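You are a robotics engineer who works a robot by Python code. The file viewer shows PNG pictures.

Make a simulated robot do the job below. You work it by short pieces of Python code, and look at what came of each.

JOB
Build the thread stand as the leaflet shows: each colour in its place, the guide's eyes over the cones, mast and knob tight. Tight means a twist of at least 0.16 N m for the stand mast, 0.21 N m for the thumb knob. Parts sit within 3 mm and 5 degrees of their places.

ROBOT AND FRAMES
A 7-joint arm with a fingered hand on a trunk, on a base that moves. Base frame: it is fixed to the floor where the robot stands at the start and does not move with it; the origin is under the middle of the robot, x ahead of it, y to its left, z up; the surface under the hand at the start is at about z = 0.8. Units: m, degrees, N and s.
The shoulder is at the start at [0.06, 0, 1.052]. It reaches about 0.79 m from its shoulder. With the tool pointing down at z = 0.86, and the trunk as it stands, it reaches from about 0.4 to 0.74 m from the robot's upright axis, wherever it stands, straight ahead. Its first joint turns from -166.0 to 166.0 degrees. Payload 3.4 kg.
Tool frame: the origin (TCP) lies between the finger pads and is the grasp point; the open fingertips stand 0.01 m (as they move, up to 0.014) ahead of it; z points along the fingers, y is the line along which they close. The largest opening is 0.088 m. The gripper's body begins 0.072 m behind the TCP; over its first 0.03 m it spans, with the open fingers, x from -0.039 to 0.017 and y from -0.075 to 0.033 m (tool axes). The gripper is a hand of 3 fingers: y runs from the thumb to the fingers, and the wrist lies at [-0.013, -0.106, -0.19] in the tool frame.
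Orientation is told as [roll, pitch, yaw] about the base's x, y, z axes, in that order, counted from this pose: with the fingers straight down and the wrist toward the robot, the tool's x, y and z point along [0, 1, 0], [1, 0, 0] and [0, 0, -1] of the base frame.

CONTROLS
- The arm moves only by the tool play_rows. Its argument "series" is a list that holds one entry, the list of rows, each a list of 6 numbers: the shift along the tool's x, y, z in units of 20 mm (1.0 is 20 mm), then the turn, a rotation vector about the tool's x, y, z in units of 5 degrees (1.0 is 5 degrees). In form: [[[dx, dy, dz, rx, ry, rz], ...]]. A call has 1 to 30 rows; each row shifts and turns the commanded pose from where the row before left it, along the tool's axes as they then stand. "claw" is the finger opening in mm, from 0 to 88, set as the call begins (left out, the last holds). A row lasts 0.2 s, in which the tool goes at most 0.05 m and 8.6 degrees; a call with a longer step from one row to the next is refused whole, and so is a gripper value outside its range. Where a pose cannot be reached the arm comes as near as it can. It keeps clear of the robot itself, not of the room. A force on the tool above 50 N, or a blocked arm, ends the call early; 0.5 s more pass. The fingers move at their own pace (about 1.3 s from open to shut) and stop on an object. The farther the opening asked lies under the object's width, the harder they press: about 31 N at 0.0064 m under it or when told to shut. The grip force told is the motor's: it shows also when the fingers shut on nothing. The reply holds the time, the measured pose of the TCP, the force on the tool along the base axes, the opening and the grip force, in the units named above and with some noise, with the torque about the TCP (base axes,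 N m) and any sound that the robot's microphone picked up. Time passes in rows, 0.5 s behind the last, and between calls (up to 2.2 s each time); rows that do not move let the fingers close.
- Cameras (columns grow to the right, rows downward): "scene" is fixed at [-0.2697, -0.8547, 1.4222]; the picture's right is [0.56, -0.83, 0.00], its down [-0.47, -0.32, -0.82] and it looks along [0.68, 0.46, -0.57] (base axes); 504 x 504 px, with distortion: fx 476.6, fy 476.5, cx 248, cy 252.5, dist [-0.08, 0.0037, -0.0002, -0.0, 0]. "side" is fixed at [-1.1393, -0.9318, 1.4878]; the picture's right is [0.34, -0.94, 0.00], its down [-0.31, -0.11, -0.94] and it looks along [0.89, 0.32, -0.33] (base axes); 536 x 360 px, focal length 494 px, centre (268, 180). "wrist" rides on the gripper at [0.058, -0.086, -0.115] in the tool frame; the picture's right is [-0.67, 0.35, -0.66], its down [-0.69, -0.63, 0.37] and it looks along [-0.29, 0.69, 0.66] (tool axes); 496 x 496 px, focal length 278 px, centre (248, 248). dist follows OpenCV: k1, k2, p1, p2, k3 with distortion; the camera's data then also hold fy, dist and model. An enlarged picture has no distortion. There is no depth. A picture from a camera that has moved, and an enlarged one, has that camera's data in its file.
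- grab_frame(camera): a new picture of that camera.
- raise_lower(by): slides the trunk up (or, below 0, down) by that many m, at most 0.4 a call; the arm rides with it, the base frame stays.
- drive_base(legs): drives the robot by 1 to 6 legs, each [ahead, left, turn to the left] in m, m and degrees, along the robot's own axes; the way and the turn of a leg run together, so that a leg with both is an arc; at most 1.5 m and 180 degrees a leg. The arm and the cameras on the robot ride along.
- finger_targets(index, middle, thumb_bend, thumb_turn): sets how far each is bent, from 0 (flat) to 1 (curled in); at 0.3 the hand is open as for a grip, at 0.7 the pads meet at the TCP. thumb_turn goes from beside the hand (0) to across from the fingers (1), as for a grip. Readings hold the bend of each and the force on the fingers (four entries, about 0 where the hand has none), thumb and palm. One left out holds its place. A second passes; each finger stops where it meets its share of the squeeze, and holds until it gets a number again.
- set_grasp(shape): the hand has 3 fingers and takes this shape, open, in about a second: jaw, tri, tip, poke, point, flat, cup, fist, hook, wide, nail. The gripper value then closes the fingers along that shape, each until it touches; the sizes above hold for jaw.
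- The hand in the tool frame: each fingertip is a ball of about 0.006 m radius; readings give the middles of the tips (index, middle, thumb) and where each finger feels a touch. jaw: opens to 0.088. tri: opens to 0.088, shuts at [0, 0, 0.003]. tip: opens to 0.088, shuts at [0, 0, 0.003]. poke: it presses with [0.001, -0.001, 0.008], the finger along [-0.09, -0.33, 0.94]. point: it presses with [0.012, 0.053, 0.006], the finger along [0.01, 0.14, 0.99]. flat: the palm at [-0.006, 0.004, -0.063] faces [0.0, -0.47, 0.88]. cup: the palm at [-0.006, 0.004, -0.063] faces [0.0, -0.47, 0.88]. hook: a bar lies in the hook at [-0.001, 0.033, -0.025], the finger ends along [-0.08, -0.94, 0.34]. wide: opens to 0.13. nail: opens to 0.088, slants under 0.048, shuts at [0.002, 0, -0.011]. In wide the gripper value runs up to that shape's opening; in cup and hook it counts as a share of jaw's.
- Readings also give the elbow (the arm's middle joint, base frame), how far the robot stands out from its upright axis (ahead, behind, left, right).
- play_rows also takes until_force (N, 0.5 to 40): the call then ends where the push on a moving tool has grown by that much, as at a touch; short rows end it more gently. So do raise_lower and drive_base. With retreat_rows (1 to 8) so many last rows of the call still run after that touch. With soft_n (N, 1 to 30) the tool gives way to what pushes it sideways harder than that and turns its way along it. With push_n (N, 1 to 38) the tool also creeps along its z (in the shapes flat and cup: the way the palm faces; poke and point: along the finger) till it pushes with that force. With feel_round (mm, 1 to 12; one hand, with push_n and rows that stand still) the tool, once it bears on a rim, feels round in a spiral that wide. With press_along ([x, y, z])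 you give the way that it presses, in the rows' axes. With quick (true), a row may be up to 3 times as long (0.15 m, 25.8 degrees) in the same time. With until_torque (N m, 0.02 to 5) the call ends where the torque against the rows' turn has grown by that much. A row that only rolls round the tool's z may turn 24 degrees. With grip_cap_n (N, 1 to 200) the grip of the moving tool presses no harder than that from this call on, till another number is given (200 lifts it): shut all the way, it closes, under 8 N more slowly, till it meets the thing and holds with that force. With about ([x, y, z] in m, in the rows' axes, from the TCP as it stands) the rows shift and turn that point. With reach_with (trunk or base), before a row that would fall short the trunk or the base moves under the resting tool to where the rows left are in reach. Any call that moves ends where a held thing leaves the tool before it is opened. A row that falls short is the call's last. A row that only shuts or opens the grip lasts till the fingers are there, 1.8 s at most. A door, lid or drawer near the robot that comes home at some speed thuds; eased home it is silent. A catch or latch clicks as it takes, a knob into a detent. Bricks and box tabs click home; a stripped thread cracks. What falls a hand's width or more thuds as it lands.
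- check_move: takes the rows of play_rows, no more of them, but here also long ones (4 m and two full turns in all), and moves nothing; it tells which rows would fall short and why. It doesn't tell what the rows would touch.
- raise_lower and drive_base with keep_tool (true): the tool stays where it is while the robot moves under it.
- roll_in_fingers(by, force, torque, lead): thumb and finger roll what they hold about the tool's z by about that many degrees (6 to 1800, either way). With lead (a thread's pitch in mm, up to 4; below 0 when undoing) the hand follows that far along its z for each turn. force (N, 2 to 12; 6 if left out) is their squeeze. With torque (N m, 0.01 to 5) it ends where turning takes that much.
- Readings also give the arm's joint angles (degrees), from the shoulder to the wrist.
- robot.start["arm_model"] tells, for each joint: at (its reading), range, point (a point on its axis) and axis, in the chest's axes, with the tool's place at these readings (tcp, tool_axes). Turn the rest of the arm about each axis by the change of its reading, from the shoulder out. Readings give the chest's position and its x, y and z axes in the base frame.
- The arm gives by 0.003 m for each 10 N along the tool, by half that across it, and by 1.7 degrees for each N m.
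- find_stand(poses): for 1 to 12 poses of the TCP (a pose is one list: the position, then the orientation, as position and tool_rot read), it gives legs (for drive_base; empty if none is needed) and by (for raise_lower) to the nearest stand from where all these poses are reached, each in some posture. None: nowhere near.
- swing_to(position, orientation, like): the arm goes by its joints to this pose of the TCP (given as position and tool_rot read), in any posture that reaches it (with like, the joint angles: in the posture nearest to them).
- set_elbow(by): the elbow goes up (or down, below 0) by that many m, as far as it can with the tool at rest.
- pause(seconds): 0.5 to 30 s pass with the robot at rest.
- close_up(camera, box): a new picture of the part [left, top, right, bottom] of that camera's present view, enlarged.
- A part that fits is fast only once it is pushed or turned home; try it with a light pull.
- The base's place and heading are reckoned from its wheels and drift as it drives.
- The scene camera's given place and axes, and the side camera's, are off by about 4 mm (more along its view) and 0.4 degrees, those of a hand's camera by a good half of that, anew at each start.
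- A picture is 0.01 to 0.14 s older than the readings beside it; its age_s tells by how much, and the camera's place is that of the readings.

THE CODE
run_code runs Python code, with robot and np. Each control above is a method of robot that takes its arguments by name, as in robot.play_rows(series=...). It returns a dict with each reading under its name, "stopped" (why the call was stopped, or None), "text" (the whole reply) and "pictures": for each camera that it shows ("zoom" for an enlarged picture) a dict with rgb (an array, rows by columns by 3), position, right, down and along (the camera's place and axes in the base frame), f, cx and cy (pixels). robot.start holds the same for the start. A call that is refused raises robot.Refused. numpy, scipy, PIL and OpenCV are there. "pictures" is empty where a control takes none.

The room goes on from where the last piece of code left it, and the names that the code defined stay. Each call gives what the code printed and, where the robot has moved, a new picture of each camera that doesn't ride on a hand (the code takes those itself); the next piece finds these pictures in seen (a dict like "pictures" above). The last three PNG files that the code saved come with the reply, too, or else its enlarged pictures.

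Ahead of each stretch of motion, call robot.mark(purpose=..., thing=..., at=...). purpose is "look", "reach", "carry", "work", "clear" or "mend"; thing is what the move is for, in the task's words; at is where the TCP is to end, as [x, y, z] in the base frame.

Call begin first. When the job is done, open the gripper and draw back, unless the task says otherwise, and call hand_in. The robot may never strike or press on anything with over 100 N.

Request:
begin()

```text
The code runs in /workdir/runs/start0.
clock: 0.0
position: [0.3759, -0.0726, 1.0329]
tool_rot: [0.0, 0.0, 0.0]
ft_force: [-1.2, -0.1, 0.1]
ft_torque: [0.0, 0.0, -0.01]
gripper_width: 0.0873
gripper_force: 0.1
shape: jaw
bend: [0.3, 0.3, 0.3, 0.97]
finger forces: [0.0, 0.1, 0.1, 0.0, 0.0, 0.0]
fingertips: [[0.0046, 0.0487, 0.0024], [-0.0083, 0.0497, 0.0034], [0.0004, -0.0503, 0.0006]]
joint angles: [-5.9, -26.4, -22.6, 135.3, 1.3, 33.7, -18.6]
elbow: [-0.0259, -0.0231, 1.2995]
trunk travel left (down, up): [-0.525, 0.065]
robot x, y, heading: [0.0017, -0.0017, 0.3]
stands out: [0.44, 0.245, 0.237, 0.237]
chest position: [-0.0015, 0.0002, 1.0518]
chest axes: [[1.0, 0.0, 0.0008], [0.0, 1.0, -0.0004], [-0.0008, 0.0004, 1.0]]
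at 0 s; pictures: scene, side
```

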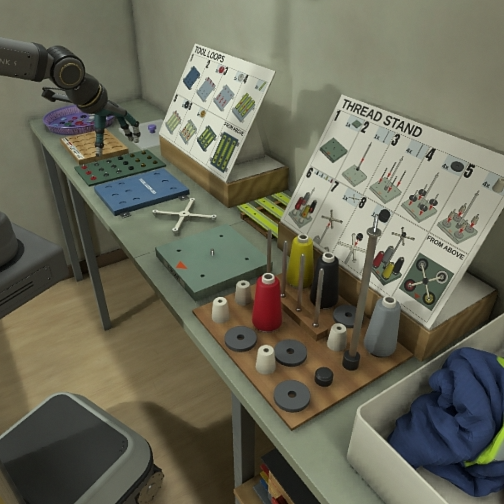

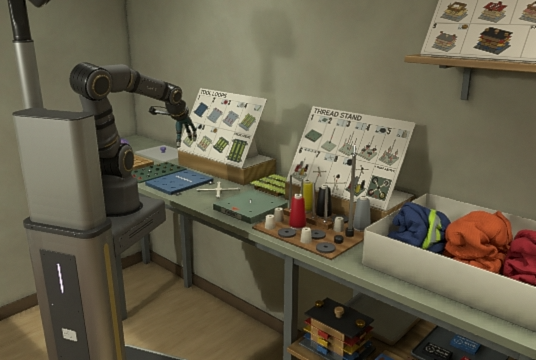

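```python
from PIL import Image
import numpy as np, cv2
print(robot.start.keys())
print(robot.start['arm_model'])
def save(p,name):
    Image.fromarray(np.asarray(p['rgb']).astype(np.uint8)).save(name)
r=robot.close_up(camera='scene',box=[275,85,504,335])
p=r['pictures']['zoom']; print({k:(v if k!='rgb' else v.shape) for k,v in p.items()})
save(p,'a.png')
r=robot.close_up(camera='scene',box=[180,200,420,440]); save(r['pictures']['zoom'],'b.png')
r=robot.grab_frame(camera='wrist'); save(r['pictures']['wrist'],'c.png')
```

```text
dict_keys(['stopped', 'text', 'clock', 'position', 'tool_rot', 'ft_force', 'ft_torque', 'gripper_width', 'gripper_force', 'shape', 'bend', 'finger forces', 'fingertips', 'joint angles', 'elbow', 'trunk travel left (down, up)', 'robot x, y, heading', 'stands out', 'chest position', 'chest axes', 'pictures', 'arm_model'])
{'at': [-5.9, -26.4, -22.6, 135.27, 1.28, 33.72, -18.56], 'range': [[-164.0, 164.0], [-84.0, 118.0], [-147.0, 147.0], [2.0, 147.0], [-164.0, 164.0], [-115.0, 115.0], [-172.0, 172.0]], 'point': [[0.0607, -0.0003, -0.1532], [0.0608, -0.0004, 0.0003], [0.0263, -0.004, 0.0703], [-0.0247, -0.0226, 0.2476], [0.0772, -0.0485, 0.2446], [0.2717, -0.0858, 0.171], [0.3137, -0.0857, 0.1151]], 'axis': [[-0.0008, 0.0004, -1.0], [-0.1028, 0.9947, 0.0005], [-0.4417, -0.0461, 0.896], [0.2475, 0.9537, 0.1711], [0.9206, -0.1765, -0.3482], [0.2542, 0.948, 0.1917], [0.6013, 0.0003, -0.799]], 'slides': [False, False, False, False, False, False, False], 'tcp': [0.3774, -0.073, -0.0188], 'tool_axes': [[0.0, 1.0, 0.0003], [1.0, 0.0, -0.0007], [-0.0007, 0.0003, -1.0]]}
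{'position': array([-0.2697, -0.8547,  1.4222]), 'right': array([ 0.5605, -0.8281,  0.    ]), 'down': array([-0.4713, -0.319 , -0.8222]), 'along': array([ 0.6809,  0.4609, -0.5691]), 'f': 930.2, 'cx': -24.2, 'cy': 338.4, 'age_s': 0.024, 'rgb': (504, 504, 3)}
at 0 s; pictures: a.png, b.png, c.png
```

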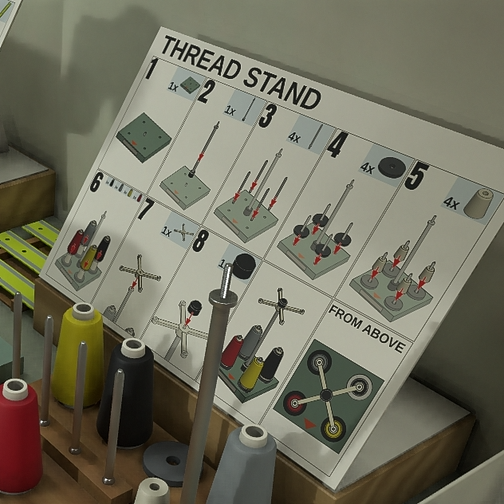

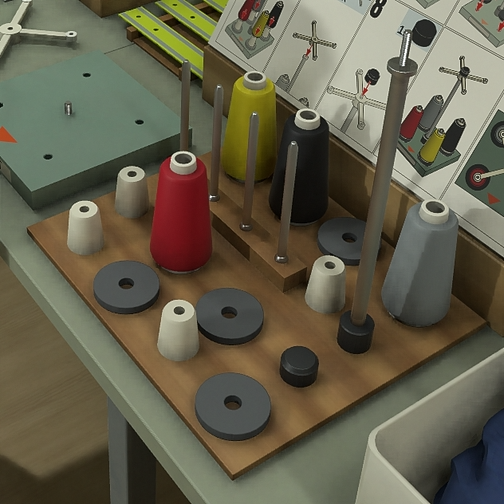

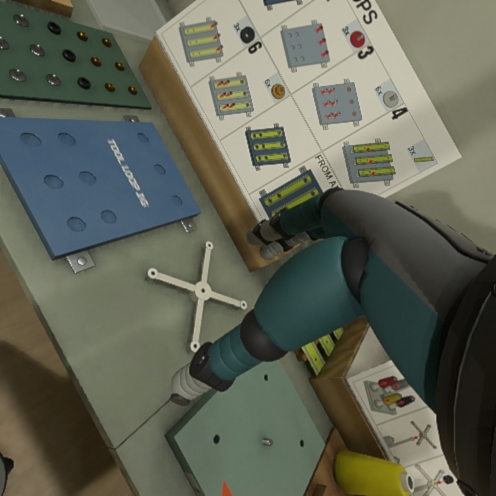

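```python
def cu(cam,box,name=None):
    r=robot.close_up(camera=cam,box=box); p=r['pictures']['zoom']
    if name: save(p,name)
    return p
def tile(ps,name,scale=1,cols=2):
    ims=[np.asarray(p['rgb']).astype(np.uint8) for p in ps]
    h=max(i.shape[0] for i in ims); w=max(i.shape[1] for i in ims)
    rows=(len(ims)+cols-1)//cols
    out=np.zeros((rows*h,cols*w,3),np.uint8)
    for k,i in enumerate(ims):
        out[(k//cols)*h:(k//cols)*h+i.shape[0],(k%cols)*w:(k%cols)*w+i.shape[1]]=i
    im=Image.fromarray(out)
    if scale!=1: im=im.resize((int(im.width*scale),int(im.height*scale)),Image.LANCZOS)
    im.save(name)
ps=[cu('scene',b) for b in ([310,105,390,185],[360,125,440,205],[400,160,504,264],[385,225,475,315])]
tile(ps,'a.png',1.4)
ps=[cu('scene',b) for b in ([280,160,350,230],[305,185,385,265],[355,195,440,290],[335,135,405,205])]
tile(ps,'b.png',1.4)
```

```text
at 0 s; pictures: a.png, b.png
```

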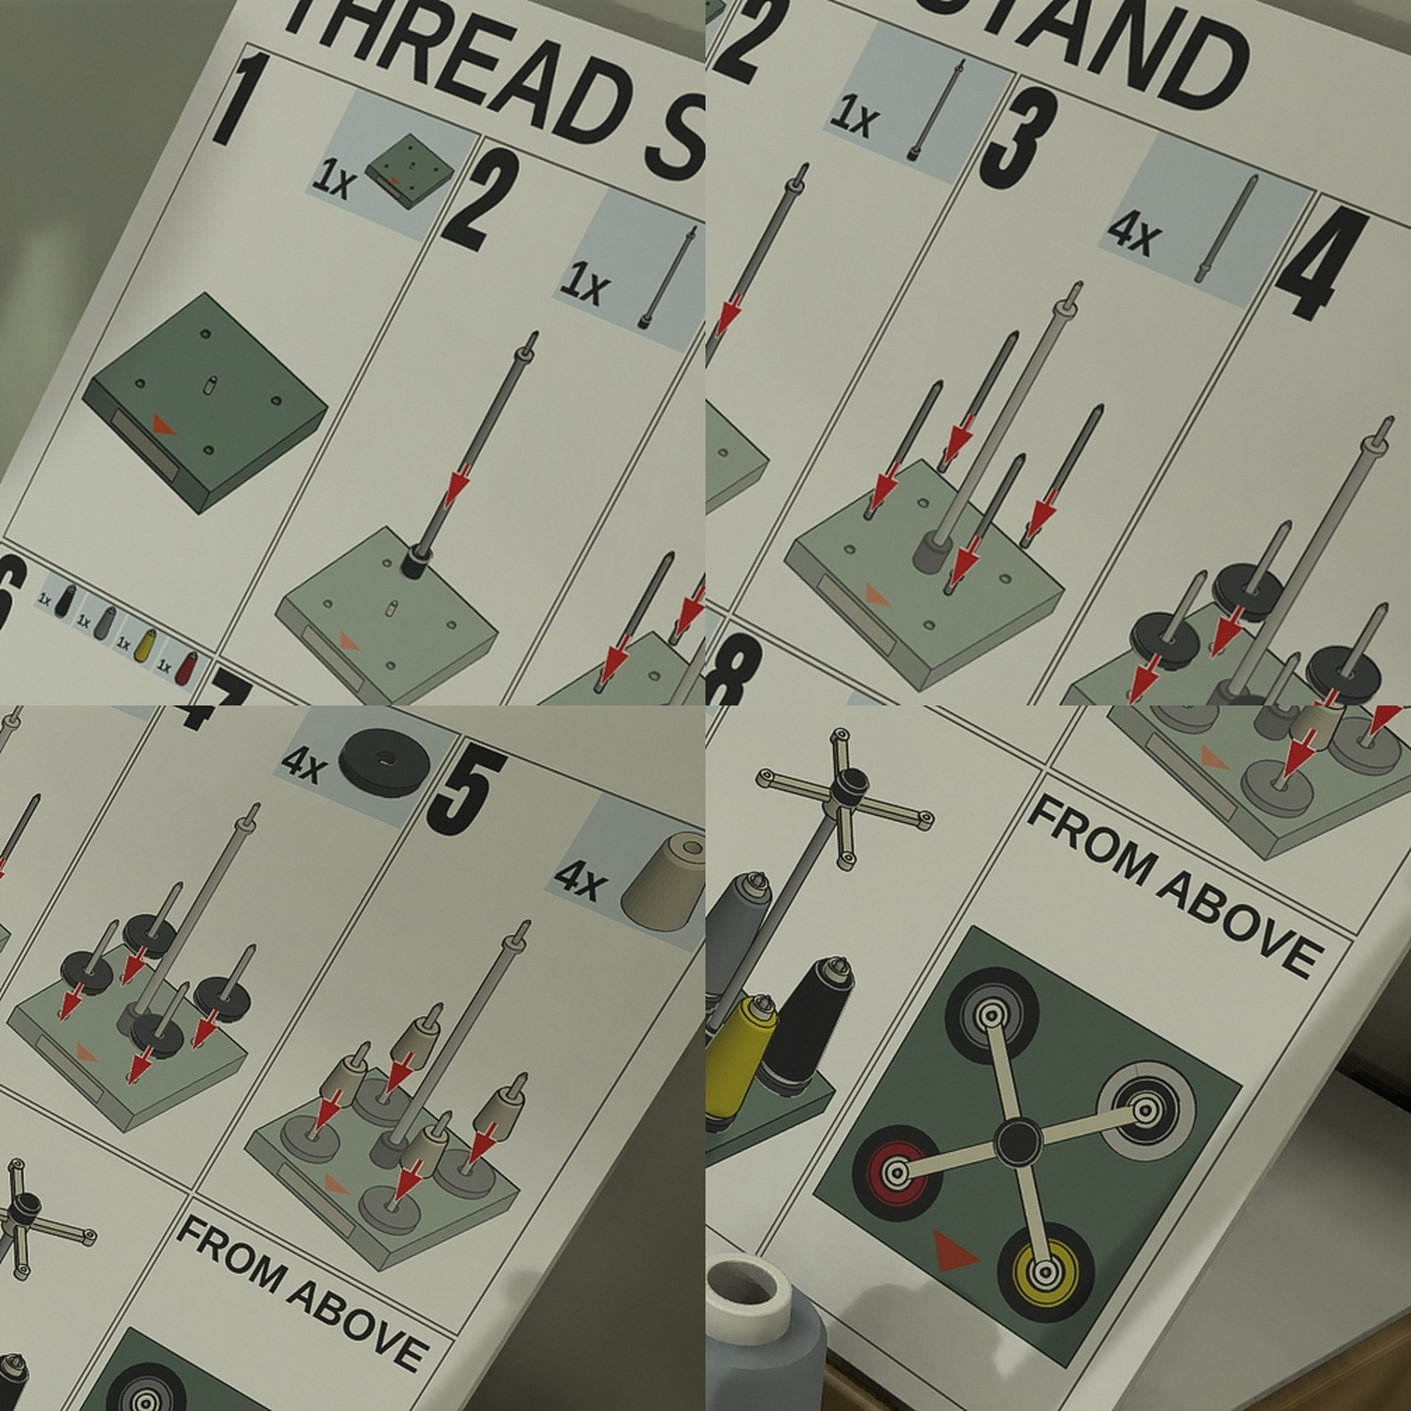

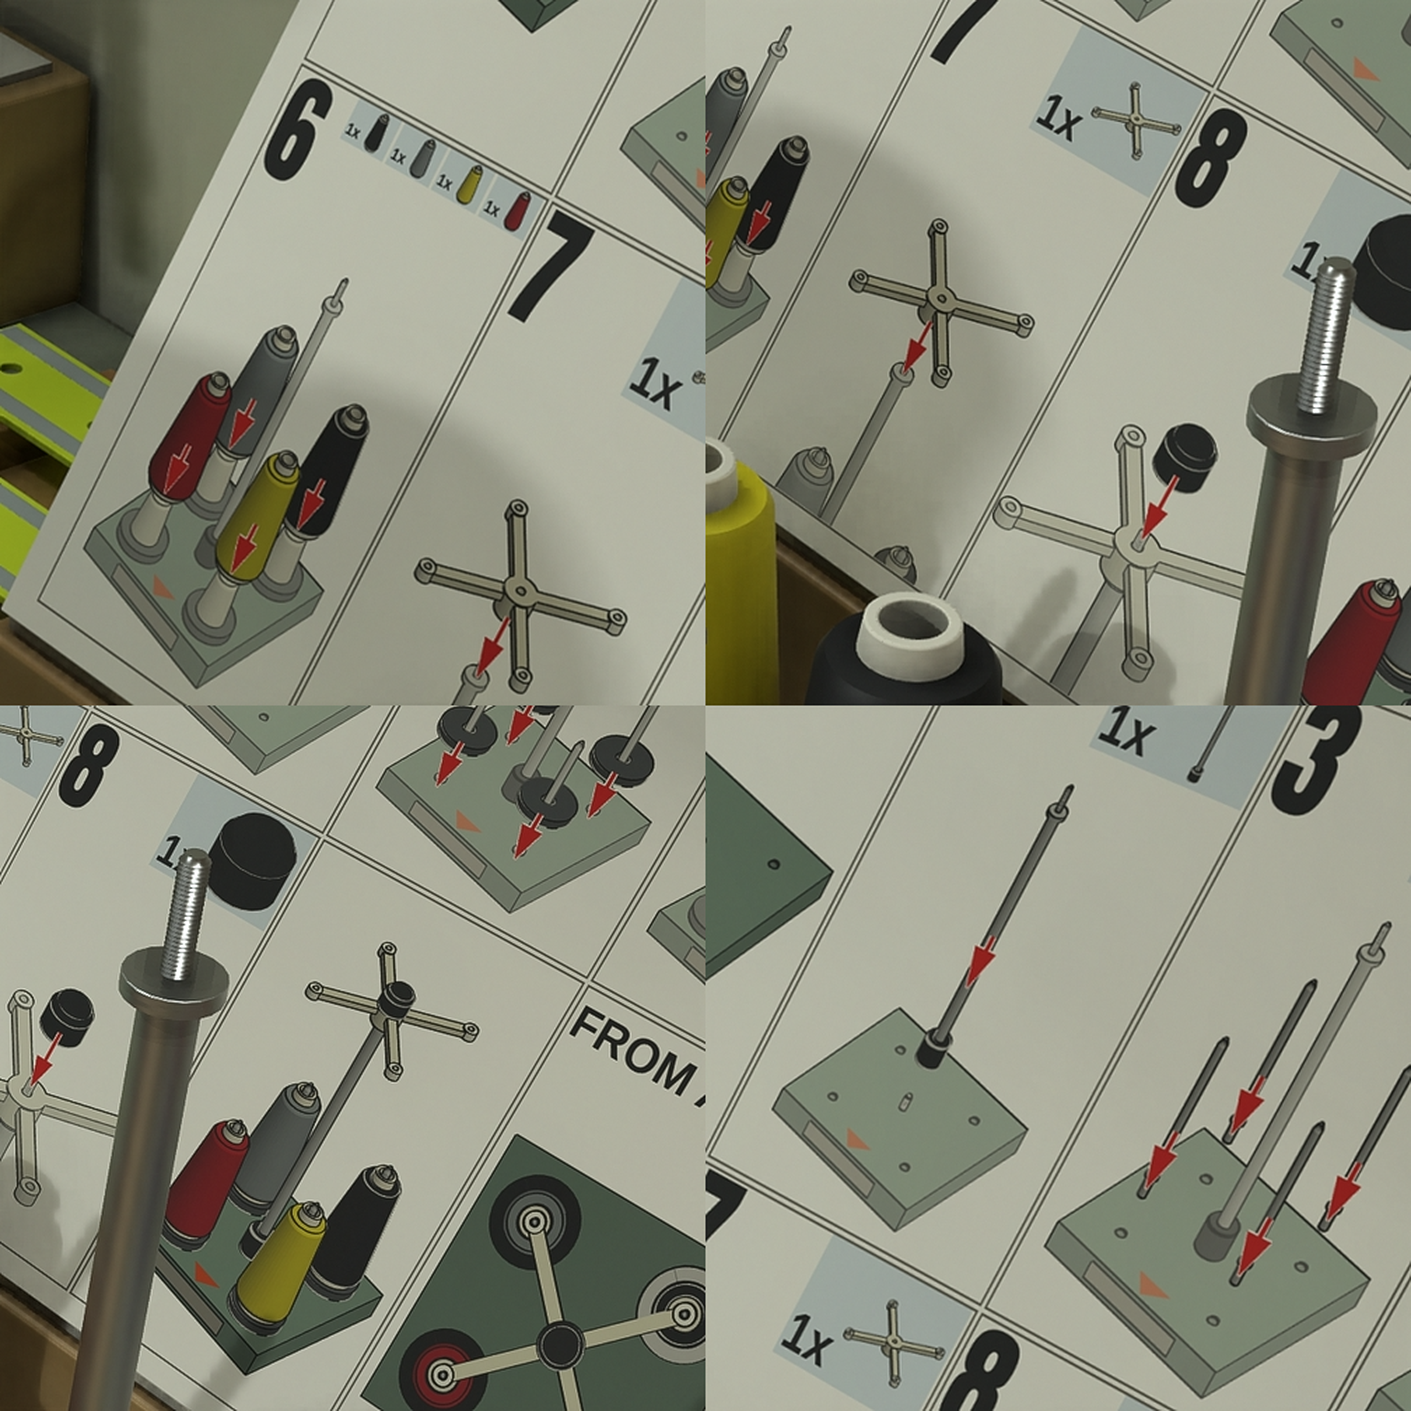

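```python
Z={}
Z['s_base']=cu('scene',[150,205,280,335])
Z['s_guide']=cu('scene',[145,180,225,260])
Z['w_base']=cu('wrist',[160,330,330,496])
Z['w_guide']=cu('wrist',[135,230,260,355])
tile([Z['s_base'],Z['s_guide'],Z['w_base'],Z['w_guide']],'a.png',1.4)
Z['d_base']=cu('side',[190,165,300,239])
Z['d_tray']=cu('side',[245,135,385,265])
Z['d_t1']=cu('side',[250,165,340,245])
Z['d_t2']=cu('side',[295,190,375,260])
tile([Z['d_base'],Z['d_tray'],Z['d_t1'],Z['d_t2']],'b.png',1.4)
for k,p in Z.items(): print(k,p['rgb'].shape,p['f'],p['cx'],p['cy'])
```

```text
s_base (504, 504, 3) 1838.5 380.1 183.9
s_guide (504, 504, 3) 2981.4 648.0 456.5
w_base (496, 496, 3) 810.0 256.8 -227.6
w_guide (496, 496, 3) 1101.6 448.4 71.4
d_base (360, 536, 3) 2405.9 379.9 73.0
d_tray (360, 536, 3) 1369.5 137.8 124.6
d_t1 (360, 536, 3) 2225.5 146.5 67.5
d_t2 (360, 536, 3) 2543.4 -76.6 -51.4
at 0 s; pictures: a.png, b.png
```

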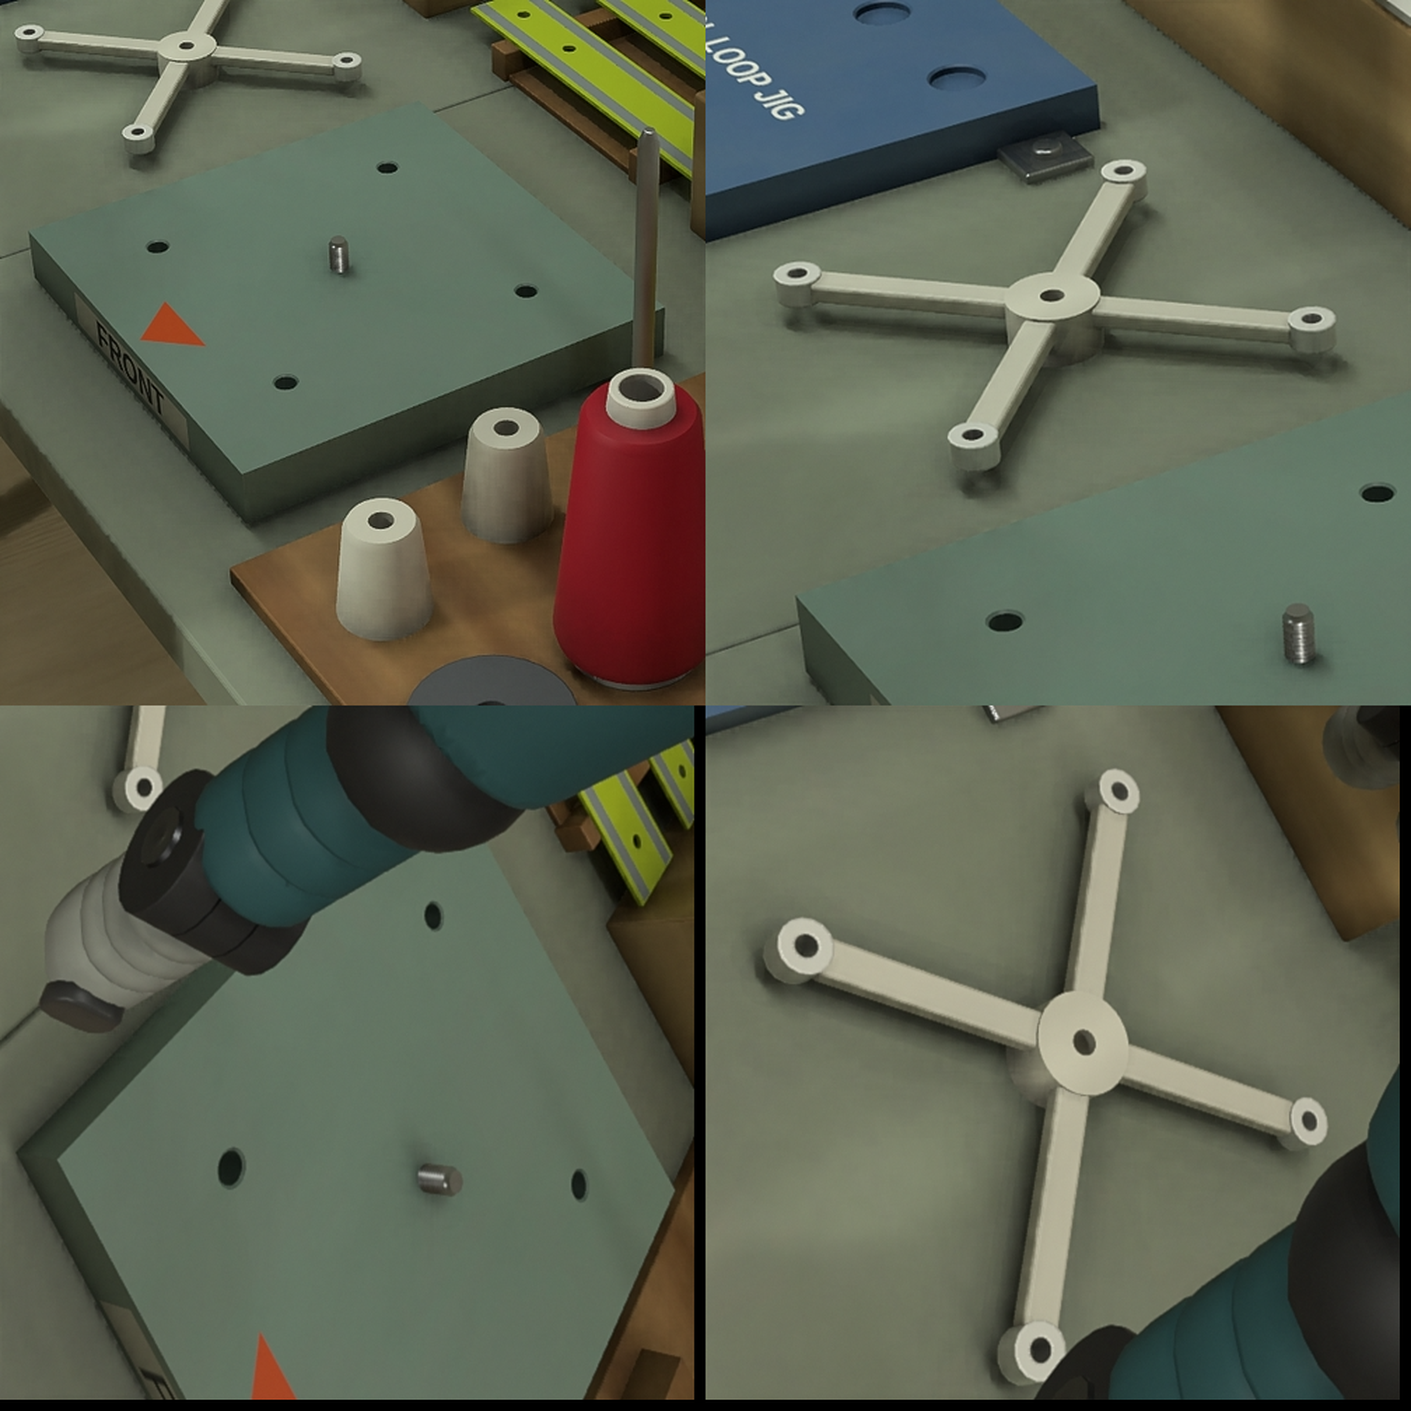

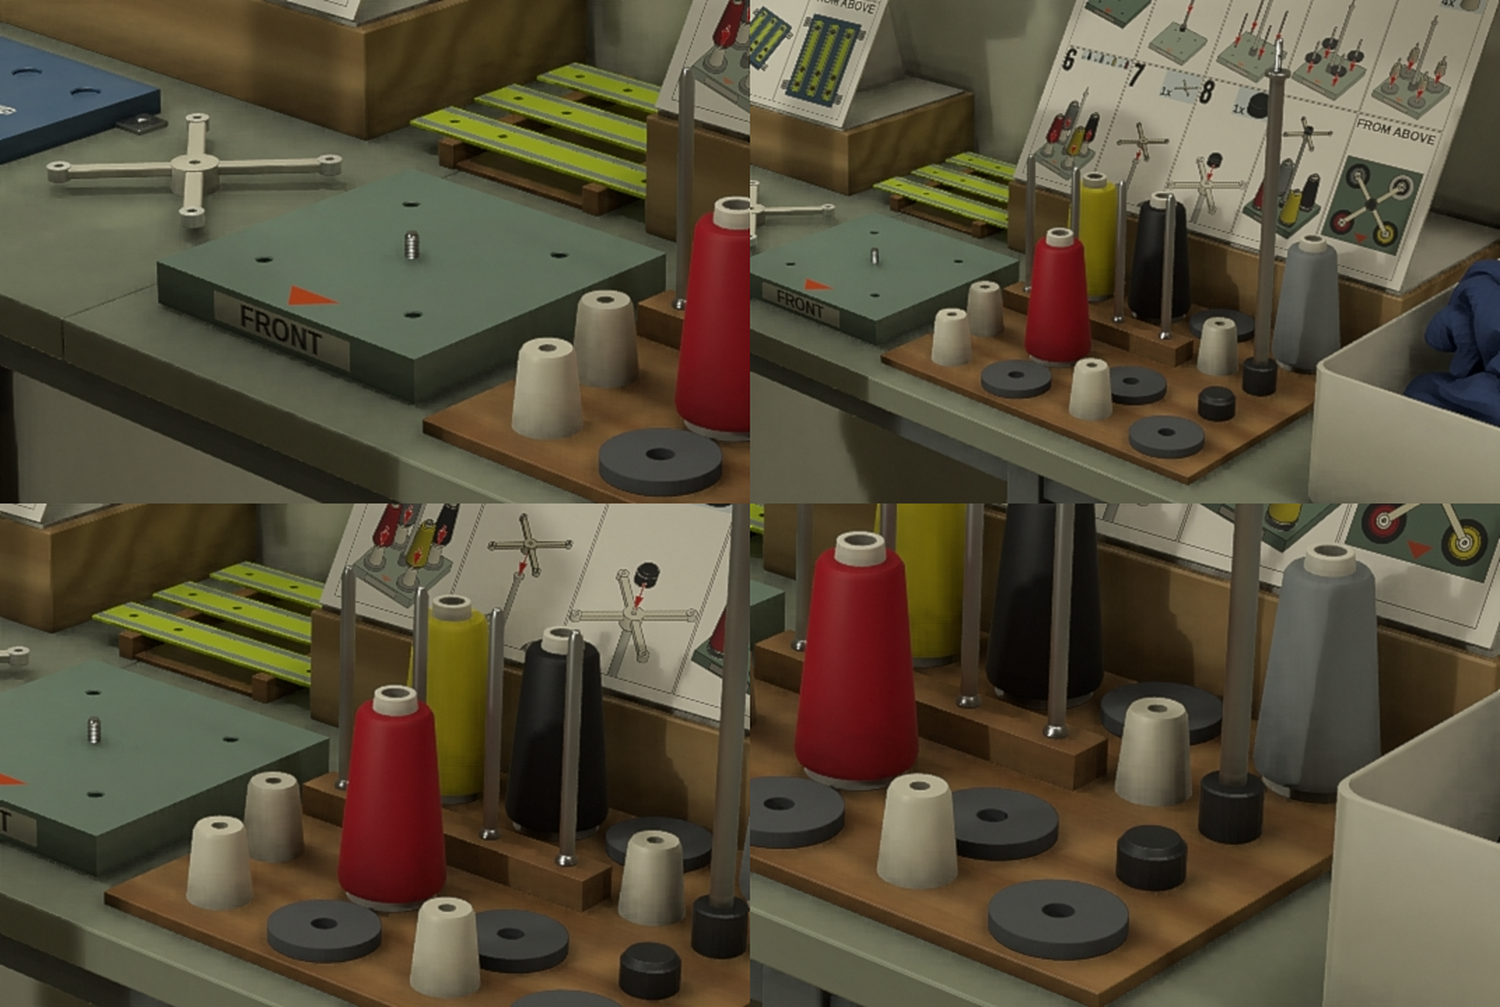

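```python
Z['s_t1']=cu('scene',[200,262,290,352])
Z['s_t2']=cu('scene',[255,222,345,312])
Z['s_t3']=cu('scene',[245,325,340,420])
Z['s_t4']=cu('scene',[305,285,410,390])
tile([Z['s_t1'],Z['s_t2'],Z['s_t3'],Z['s_t4']],'a.png',1.4)
Z['s_t5']=cu('scene',[345,200,405,260])
Z['s_t6']=cu('scene',[275,280,345,350])
Z['d_t3']=cu('side',[325,135,385,175])
Z['d_t4']=cu('side',[325,205,385,245])
tile([Z['s_t5'],Z['s_t6'],Z['d_t3'],Z['d_t4']],'b.png',1.4)
```

```text
at 0 s; pictures: a.png, b.png
```

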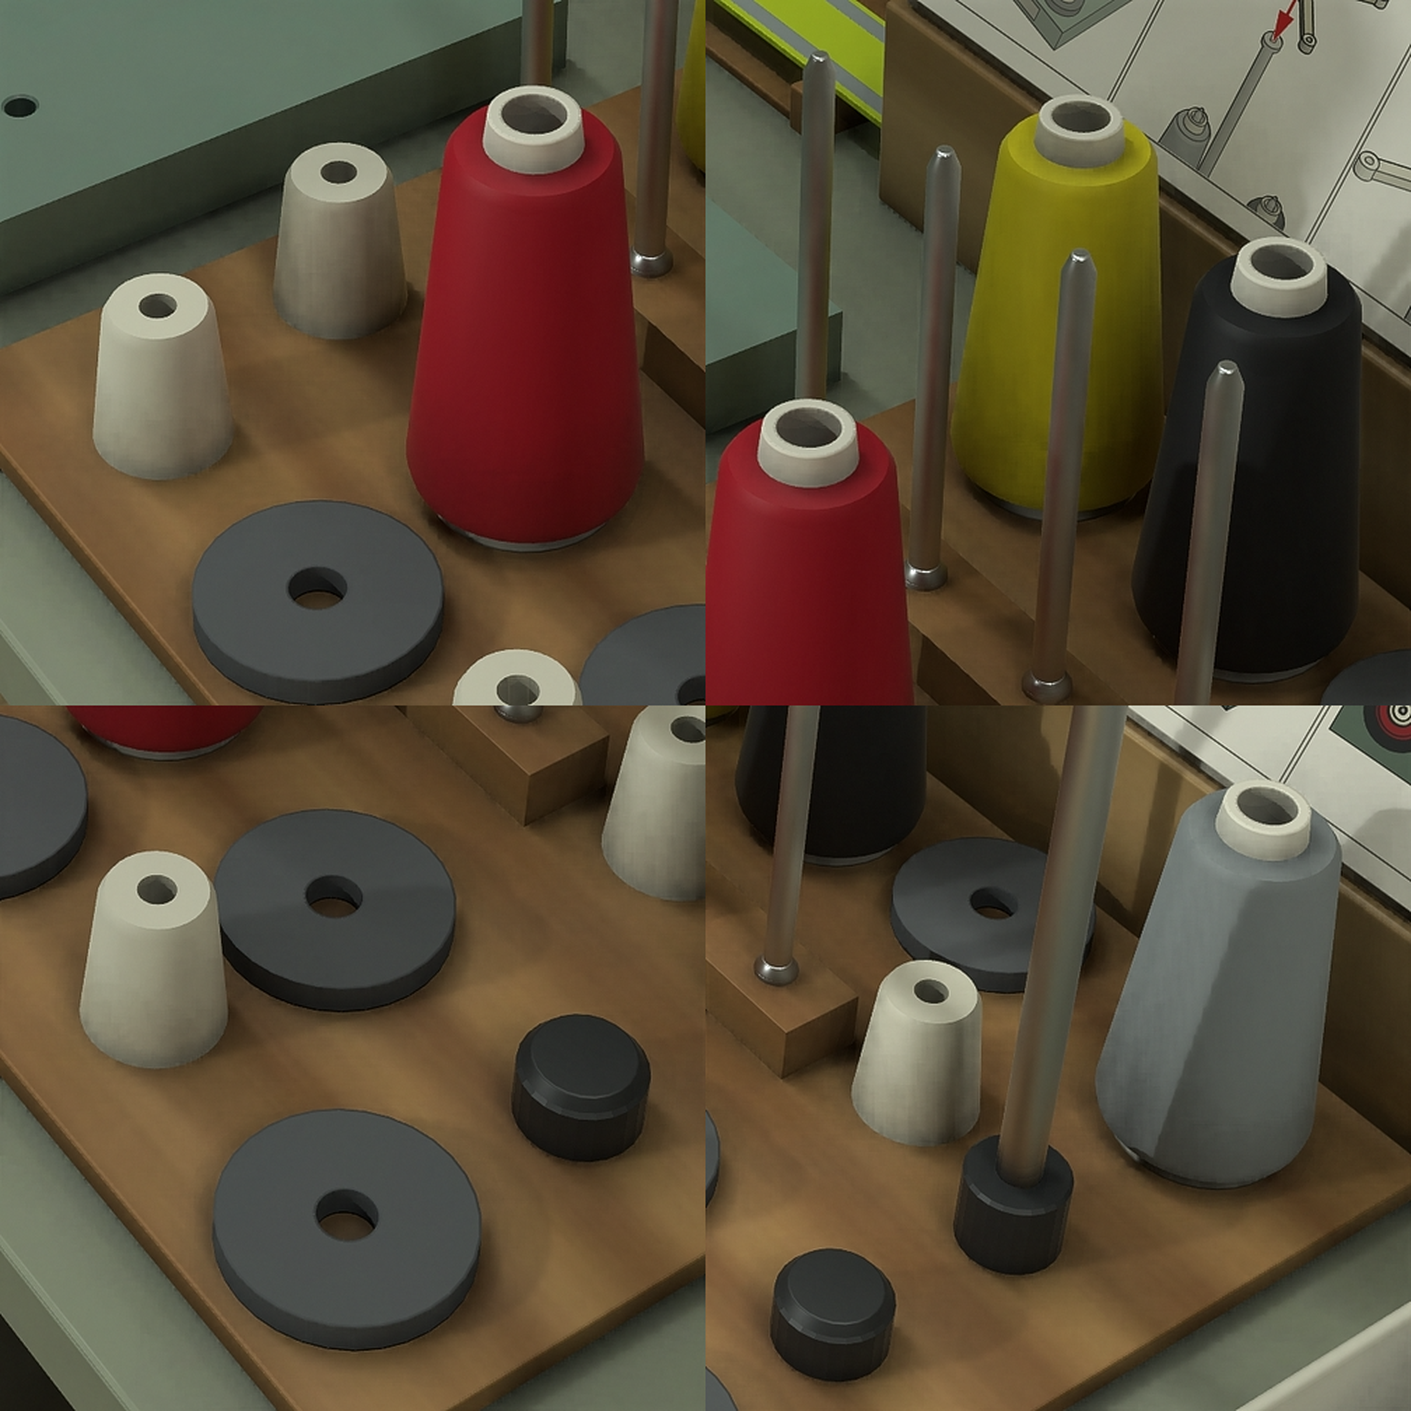

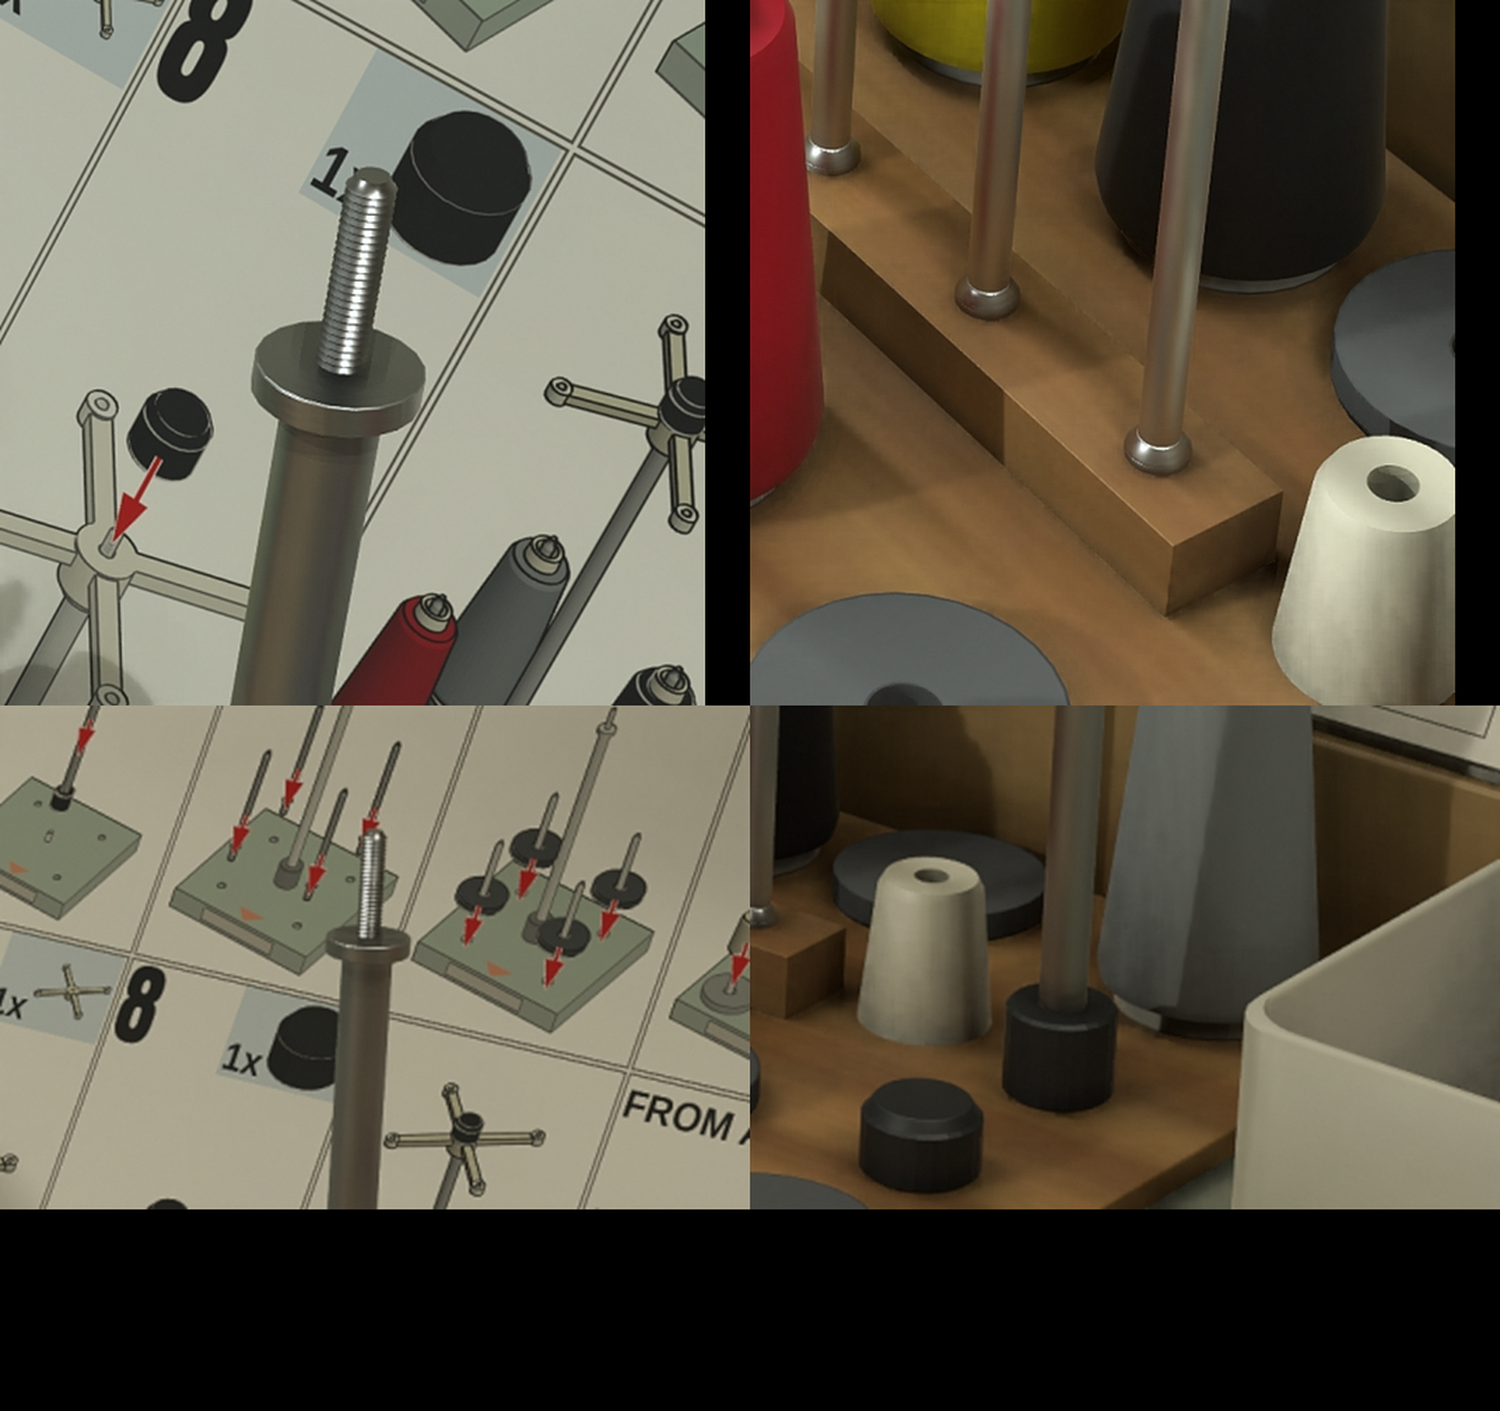

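```python
from scipy.spatial.transform import Rotation as Rot
from scipy.optimize import least_squares
np.set_printoptions(precision=4,suppress=True,linewidth=160)
def camR(p): return np.array([p['right'],p['down'],p['along']],float).T
def orth(R):
    u,_,v=np.linalg.svd(R); return u@v
OBS=[]  # (camname, pic, name, xn, yn)
def add(key,off,d,scale=1.4):
    p=Z[key]
    for n,(u,v) in d.items():
        uu=(u-off[0])/scale; vv=(v-off[1])/scale
        OBS.append((key[0],key,n,(uu-p['cx'])/p['f'],(vv-p['cy'])/p['f']))
c=705.6
add('s_base',(0,0),dict(FL=(157.5,247),BL=(387.5,168),BR=(526,291.5),FR=(286,383),stud=(338,240.5),cFL=(29,234),cFR=(242,474),cBR=(664,308),bFL=(35,277),bFR=(250,521),tFL=(230,571)))
add('s_guide',(c,0),dict(hub=(1052,295.5),e1=(797,273.5),e2=(1123.5,170.5),e3=(1312,318.5),e4=(973,435.5)))
add('w_base',(0,c),dict(FL=(231.5,1167.5),BL=(433,915.5),BR=(579.5,1184.5),stud=(453,1181.5),cFL=(57,1159),bFL=(17,1153)))
add('w_guide',(c,c),dict(hub=(1084,1042.5),e1=(806,945),e2=(1120,791.5),e3=(1309.5,1121.5),e4=(1040.5,1350)))
add('d_base',(0,0),dict(FL=(264,259.5),BL=(411,204.5),BR=(560,255),FR=(413.5,315),stud=(412,232.5),cFL=(157,263),cFR=(414,361),cBR=(666,254),bFL=(158,304),bFR=(414,404),hub=(194.5,162),e1=(58.5,165.5),e2=(197,117),e3=(330.5,159),e4=(192,211),adA=(547.5,348),adB=(606,299.5),tFL=(423,421),padA=(660,454)))
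add('d_t1',(0,504),dict(pin1=(348.5,567),pin2=(421,588),pin3=(496.5,609),pin4=(576.5,633),yel=(452,601),blk=(559,632.5),red=(395.5,692.5),pb3=(490.5,834),pb4=(567,860),adC=(448,908),adD=(655,840),padB=(511,934)))
add('d_t2',(750.4,504),dict(gry=(1327,550.5),padC=(1058.5,910.5),knob=(1152,838)))
add('s_t1',(0,0),dict(adA=(158,305.5),adB=(338.5,172),red=(534,114),padA=(317.5,587.5)))
add('s_t2',(c,0),dict(pin1=(819.5,55),pin2=(944,151),pin3=(1080,255),pin4=(1227.5,367),yel=(1081,117.5),blk=(1282.5,262.5)))
add('s_t3',(0,c),dict(adC=(157,889),padB=(333.5,893.5),padC=(347,1214.5),knob=(584,1058)))
add('s_t4',(c,c),dict(adD=(931.5,991),gry=(1267,804),padD=(992,903),mfoot=(1018,1169)))
add('s_t5',(0,0),dict(mtip=(372,179),mcol=(339,364)))
add('s_t6',(750.4,0),dict(pb3=(987,298),pb4=(1158,450)))
add('d_t3',(0,705.6),dict(mtip=(373.5,833),mcol=(369,937)))
add('d_t4',(750.4,705.6),dict(mfoot=(1061,1002)))
CAM0={'s':(np.array(Z['s_base']['position']),orth(camR(Z['s_base']))),'d':(np.array(Z['d_base']['position']),orth(camR(Z['d_base']))),'w':(np.array(Z['w_base']['position']),orth(camR(Z['w_base'])))}
def tri(rays):
    A=np.zeros((3,3));b=np.zeros(3)
    for o,d in rays:
        d=d/np.linalg.norm(d); M=np.eye(3)-np.outer(d,d); A+=M;b+=M@o
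    x=np.linalg.solve(A,b)
    return x,[np.linalg.norm(np.cross(x-o,d/np.linalg.norm(d))) for o,d in rays]
names=[]
for o in OBS:
    if o[2] not in names: names.append(o[2])
P0={}
for n in names:
    rays=[(CAM0[o[0]][0],CAM0[o[0]][1]@np.array([o[3],o[4],1])) for o in OBS if o[2]==n]
    if len(rays)>1:
        x,e=tri(rays); P0[n]=x; print(n,x,np.round(np.array(e)*1000,1))
```

```text
FL [ 0.3652 -0.2391  0.8231] [1.3 2.3 1.9]
BL [ 0.4667 -0.2819  0.8229] [1.5 2.2 2.1]
BR [ 0.4235 -0.3835  0.8232] [2.  2.4 2.5]
FR [ 0.3225 -0.3418  0.8242] [1.4 1.4]
stud [ 0.3943 -0.3112  0.8369] [1.8 2.8 2.4]
cFL [ 0.3441 -0.187   0.822 ] [1.  2.2 1.8]
cFR [ 0.2721 -0.3618  0.8229] [1.8 1.8]
cBR [ 0.4435 -0.4368  0.8251] [2.1 2.1]
bFL [ 0.344  -0.1868  0.7993] [1.7 2.3 1.7]
bFR [ 0.2756 -0.3604  0.7978] [1.4 1.4]
tFL [ 0.244  -0.3776  0.8049] [1.5 1.5]
hub [ 0.5118 -0.1294  0.8131] [1.  1.8 2. ]
e1 [ 0.4806 -0.058   0.8128] [0.6 1.8 1.9]
e2 [ 0.5829 -0.0978  0.8132] [1.  1.5 1.9]
e3 [ 0.5432 -0.201   0.8132] [1.6 1.9 2.3]
e4 [ 0.4406 -0.1613  0.8129] [1.1 2.1 2. ]
adA [ 0.2587 -0.4361  0.846 ] [1.7 1.7]
adB [ 0.3233 -0.4437  0.847 ] [1.9 1.9]
padA [ 0.2303 -0.5018  0.8133] [1.9 1.9]
pin1 [ 0.3754 -0.4679  0.954 ] [1.7 1.7]
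pin2 [ 0.3567 -0.5134  0.9535] [1.9 1.9]
pin3 [ 0.3378 -0.5591  0.9535] [2. 2.]
pin4 [ 0.3206 -0.6047  0.952 ] [2.7 2.7]
yel [ 0.4326 -0.51    0.9209] [2. 2.]
blk [ 0.4079 -0.577   0.9184] [1.3 1.3]
red [ 0.2893 -0.52    0.9198] [1.9 1.9]
pb3 [ 0.339  -0.5592  0.8267] [2.3 2.3]
pb4 [ 0.321  -0.6046  0.826 ] [2.5 2.5]
adC [ 0.2025 -0.5733  0.8457] [2.4 2.4]
adD [ 0.3174 -0.6507  0.8456] [2.6 2.6]
padB [ 0.2517 -0.5929  0.8129] [2.7 2.7]
gry [ 0.3527 -0.7163  0.9166] [2.3 2.3]
padC [ 0.1727 -0.6416  0.8123] [2.4 2.4]
knob [ 0.2316 -0.6678  0.8229] [2.5 2.5]
mfoot [ 0.2882 -0.6907  0.8283] [2.9 2.9]
mtip [ 0.278  -0.693   1.1042] [2.6 2.6]
mcol [ 0.2795 -0.6928  1.0783] [2.9 2.9]
at 0 s; pictures: none, as the robot has not moved
```

```python
Z['s_hand']=cu('scene',[30,40,160,170])
Z['d_hand']=cu('side',[110,65,235,150])
Z['s_leaf']=cu('scene',[260,80,504,380])
Z['d_all']=cu('side',[0,0,536,360])
tile([Z['s_hand'],Z['d_hand'],Z['s_leaf'],Z['d_all']],'a.png',1.4)
print(robot.start['text'])
```

```text
clock: 0.0
position: [0.3759, -0.0726, 1.0329]
tool_rot: [0.0, 0.0, 0.0]
ft_force: [-1.2, -0.1, 0.1]
ft_torque: [0.0, 0.0, -0.01]
gripper_width: 0.0873
gripper_force: 0.1
shape: jaw
bend: [0.3, 0.3, 0.3, 0.97]
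finger forces: [0.0, 0.1, 0.1, 0.0, 0.0, 0.0]
fingertips: [[0.0046, 0.0487, 0.0024], [-0.0083, 0.0497, 0.0034], [0.0004, -0.0503, 0.0006]]
joint angles: [-5.9, -26.4, -22.6, 135.3, 1.3, 33.7, -18.6]
elbow: [-0.0259, -0.0231, 1.2995]
trunk travel left (down, up): [-0.525, 0.065]
robot x, y, heading: [0.0017, -0.0017, 0.3]
stands out: [0.44, 0.245, 0.237, 0.237]
chest position: [-0.0015, 0.0002, 1.0518]
chest axes: [[1.0, 0.0, 0.0008], [0.0, 1.0, -0.0004], [-0.0008, 0.0004, 1.0]]
at 0 s; pictures: a.png
```

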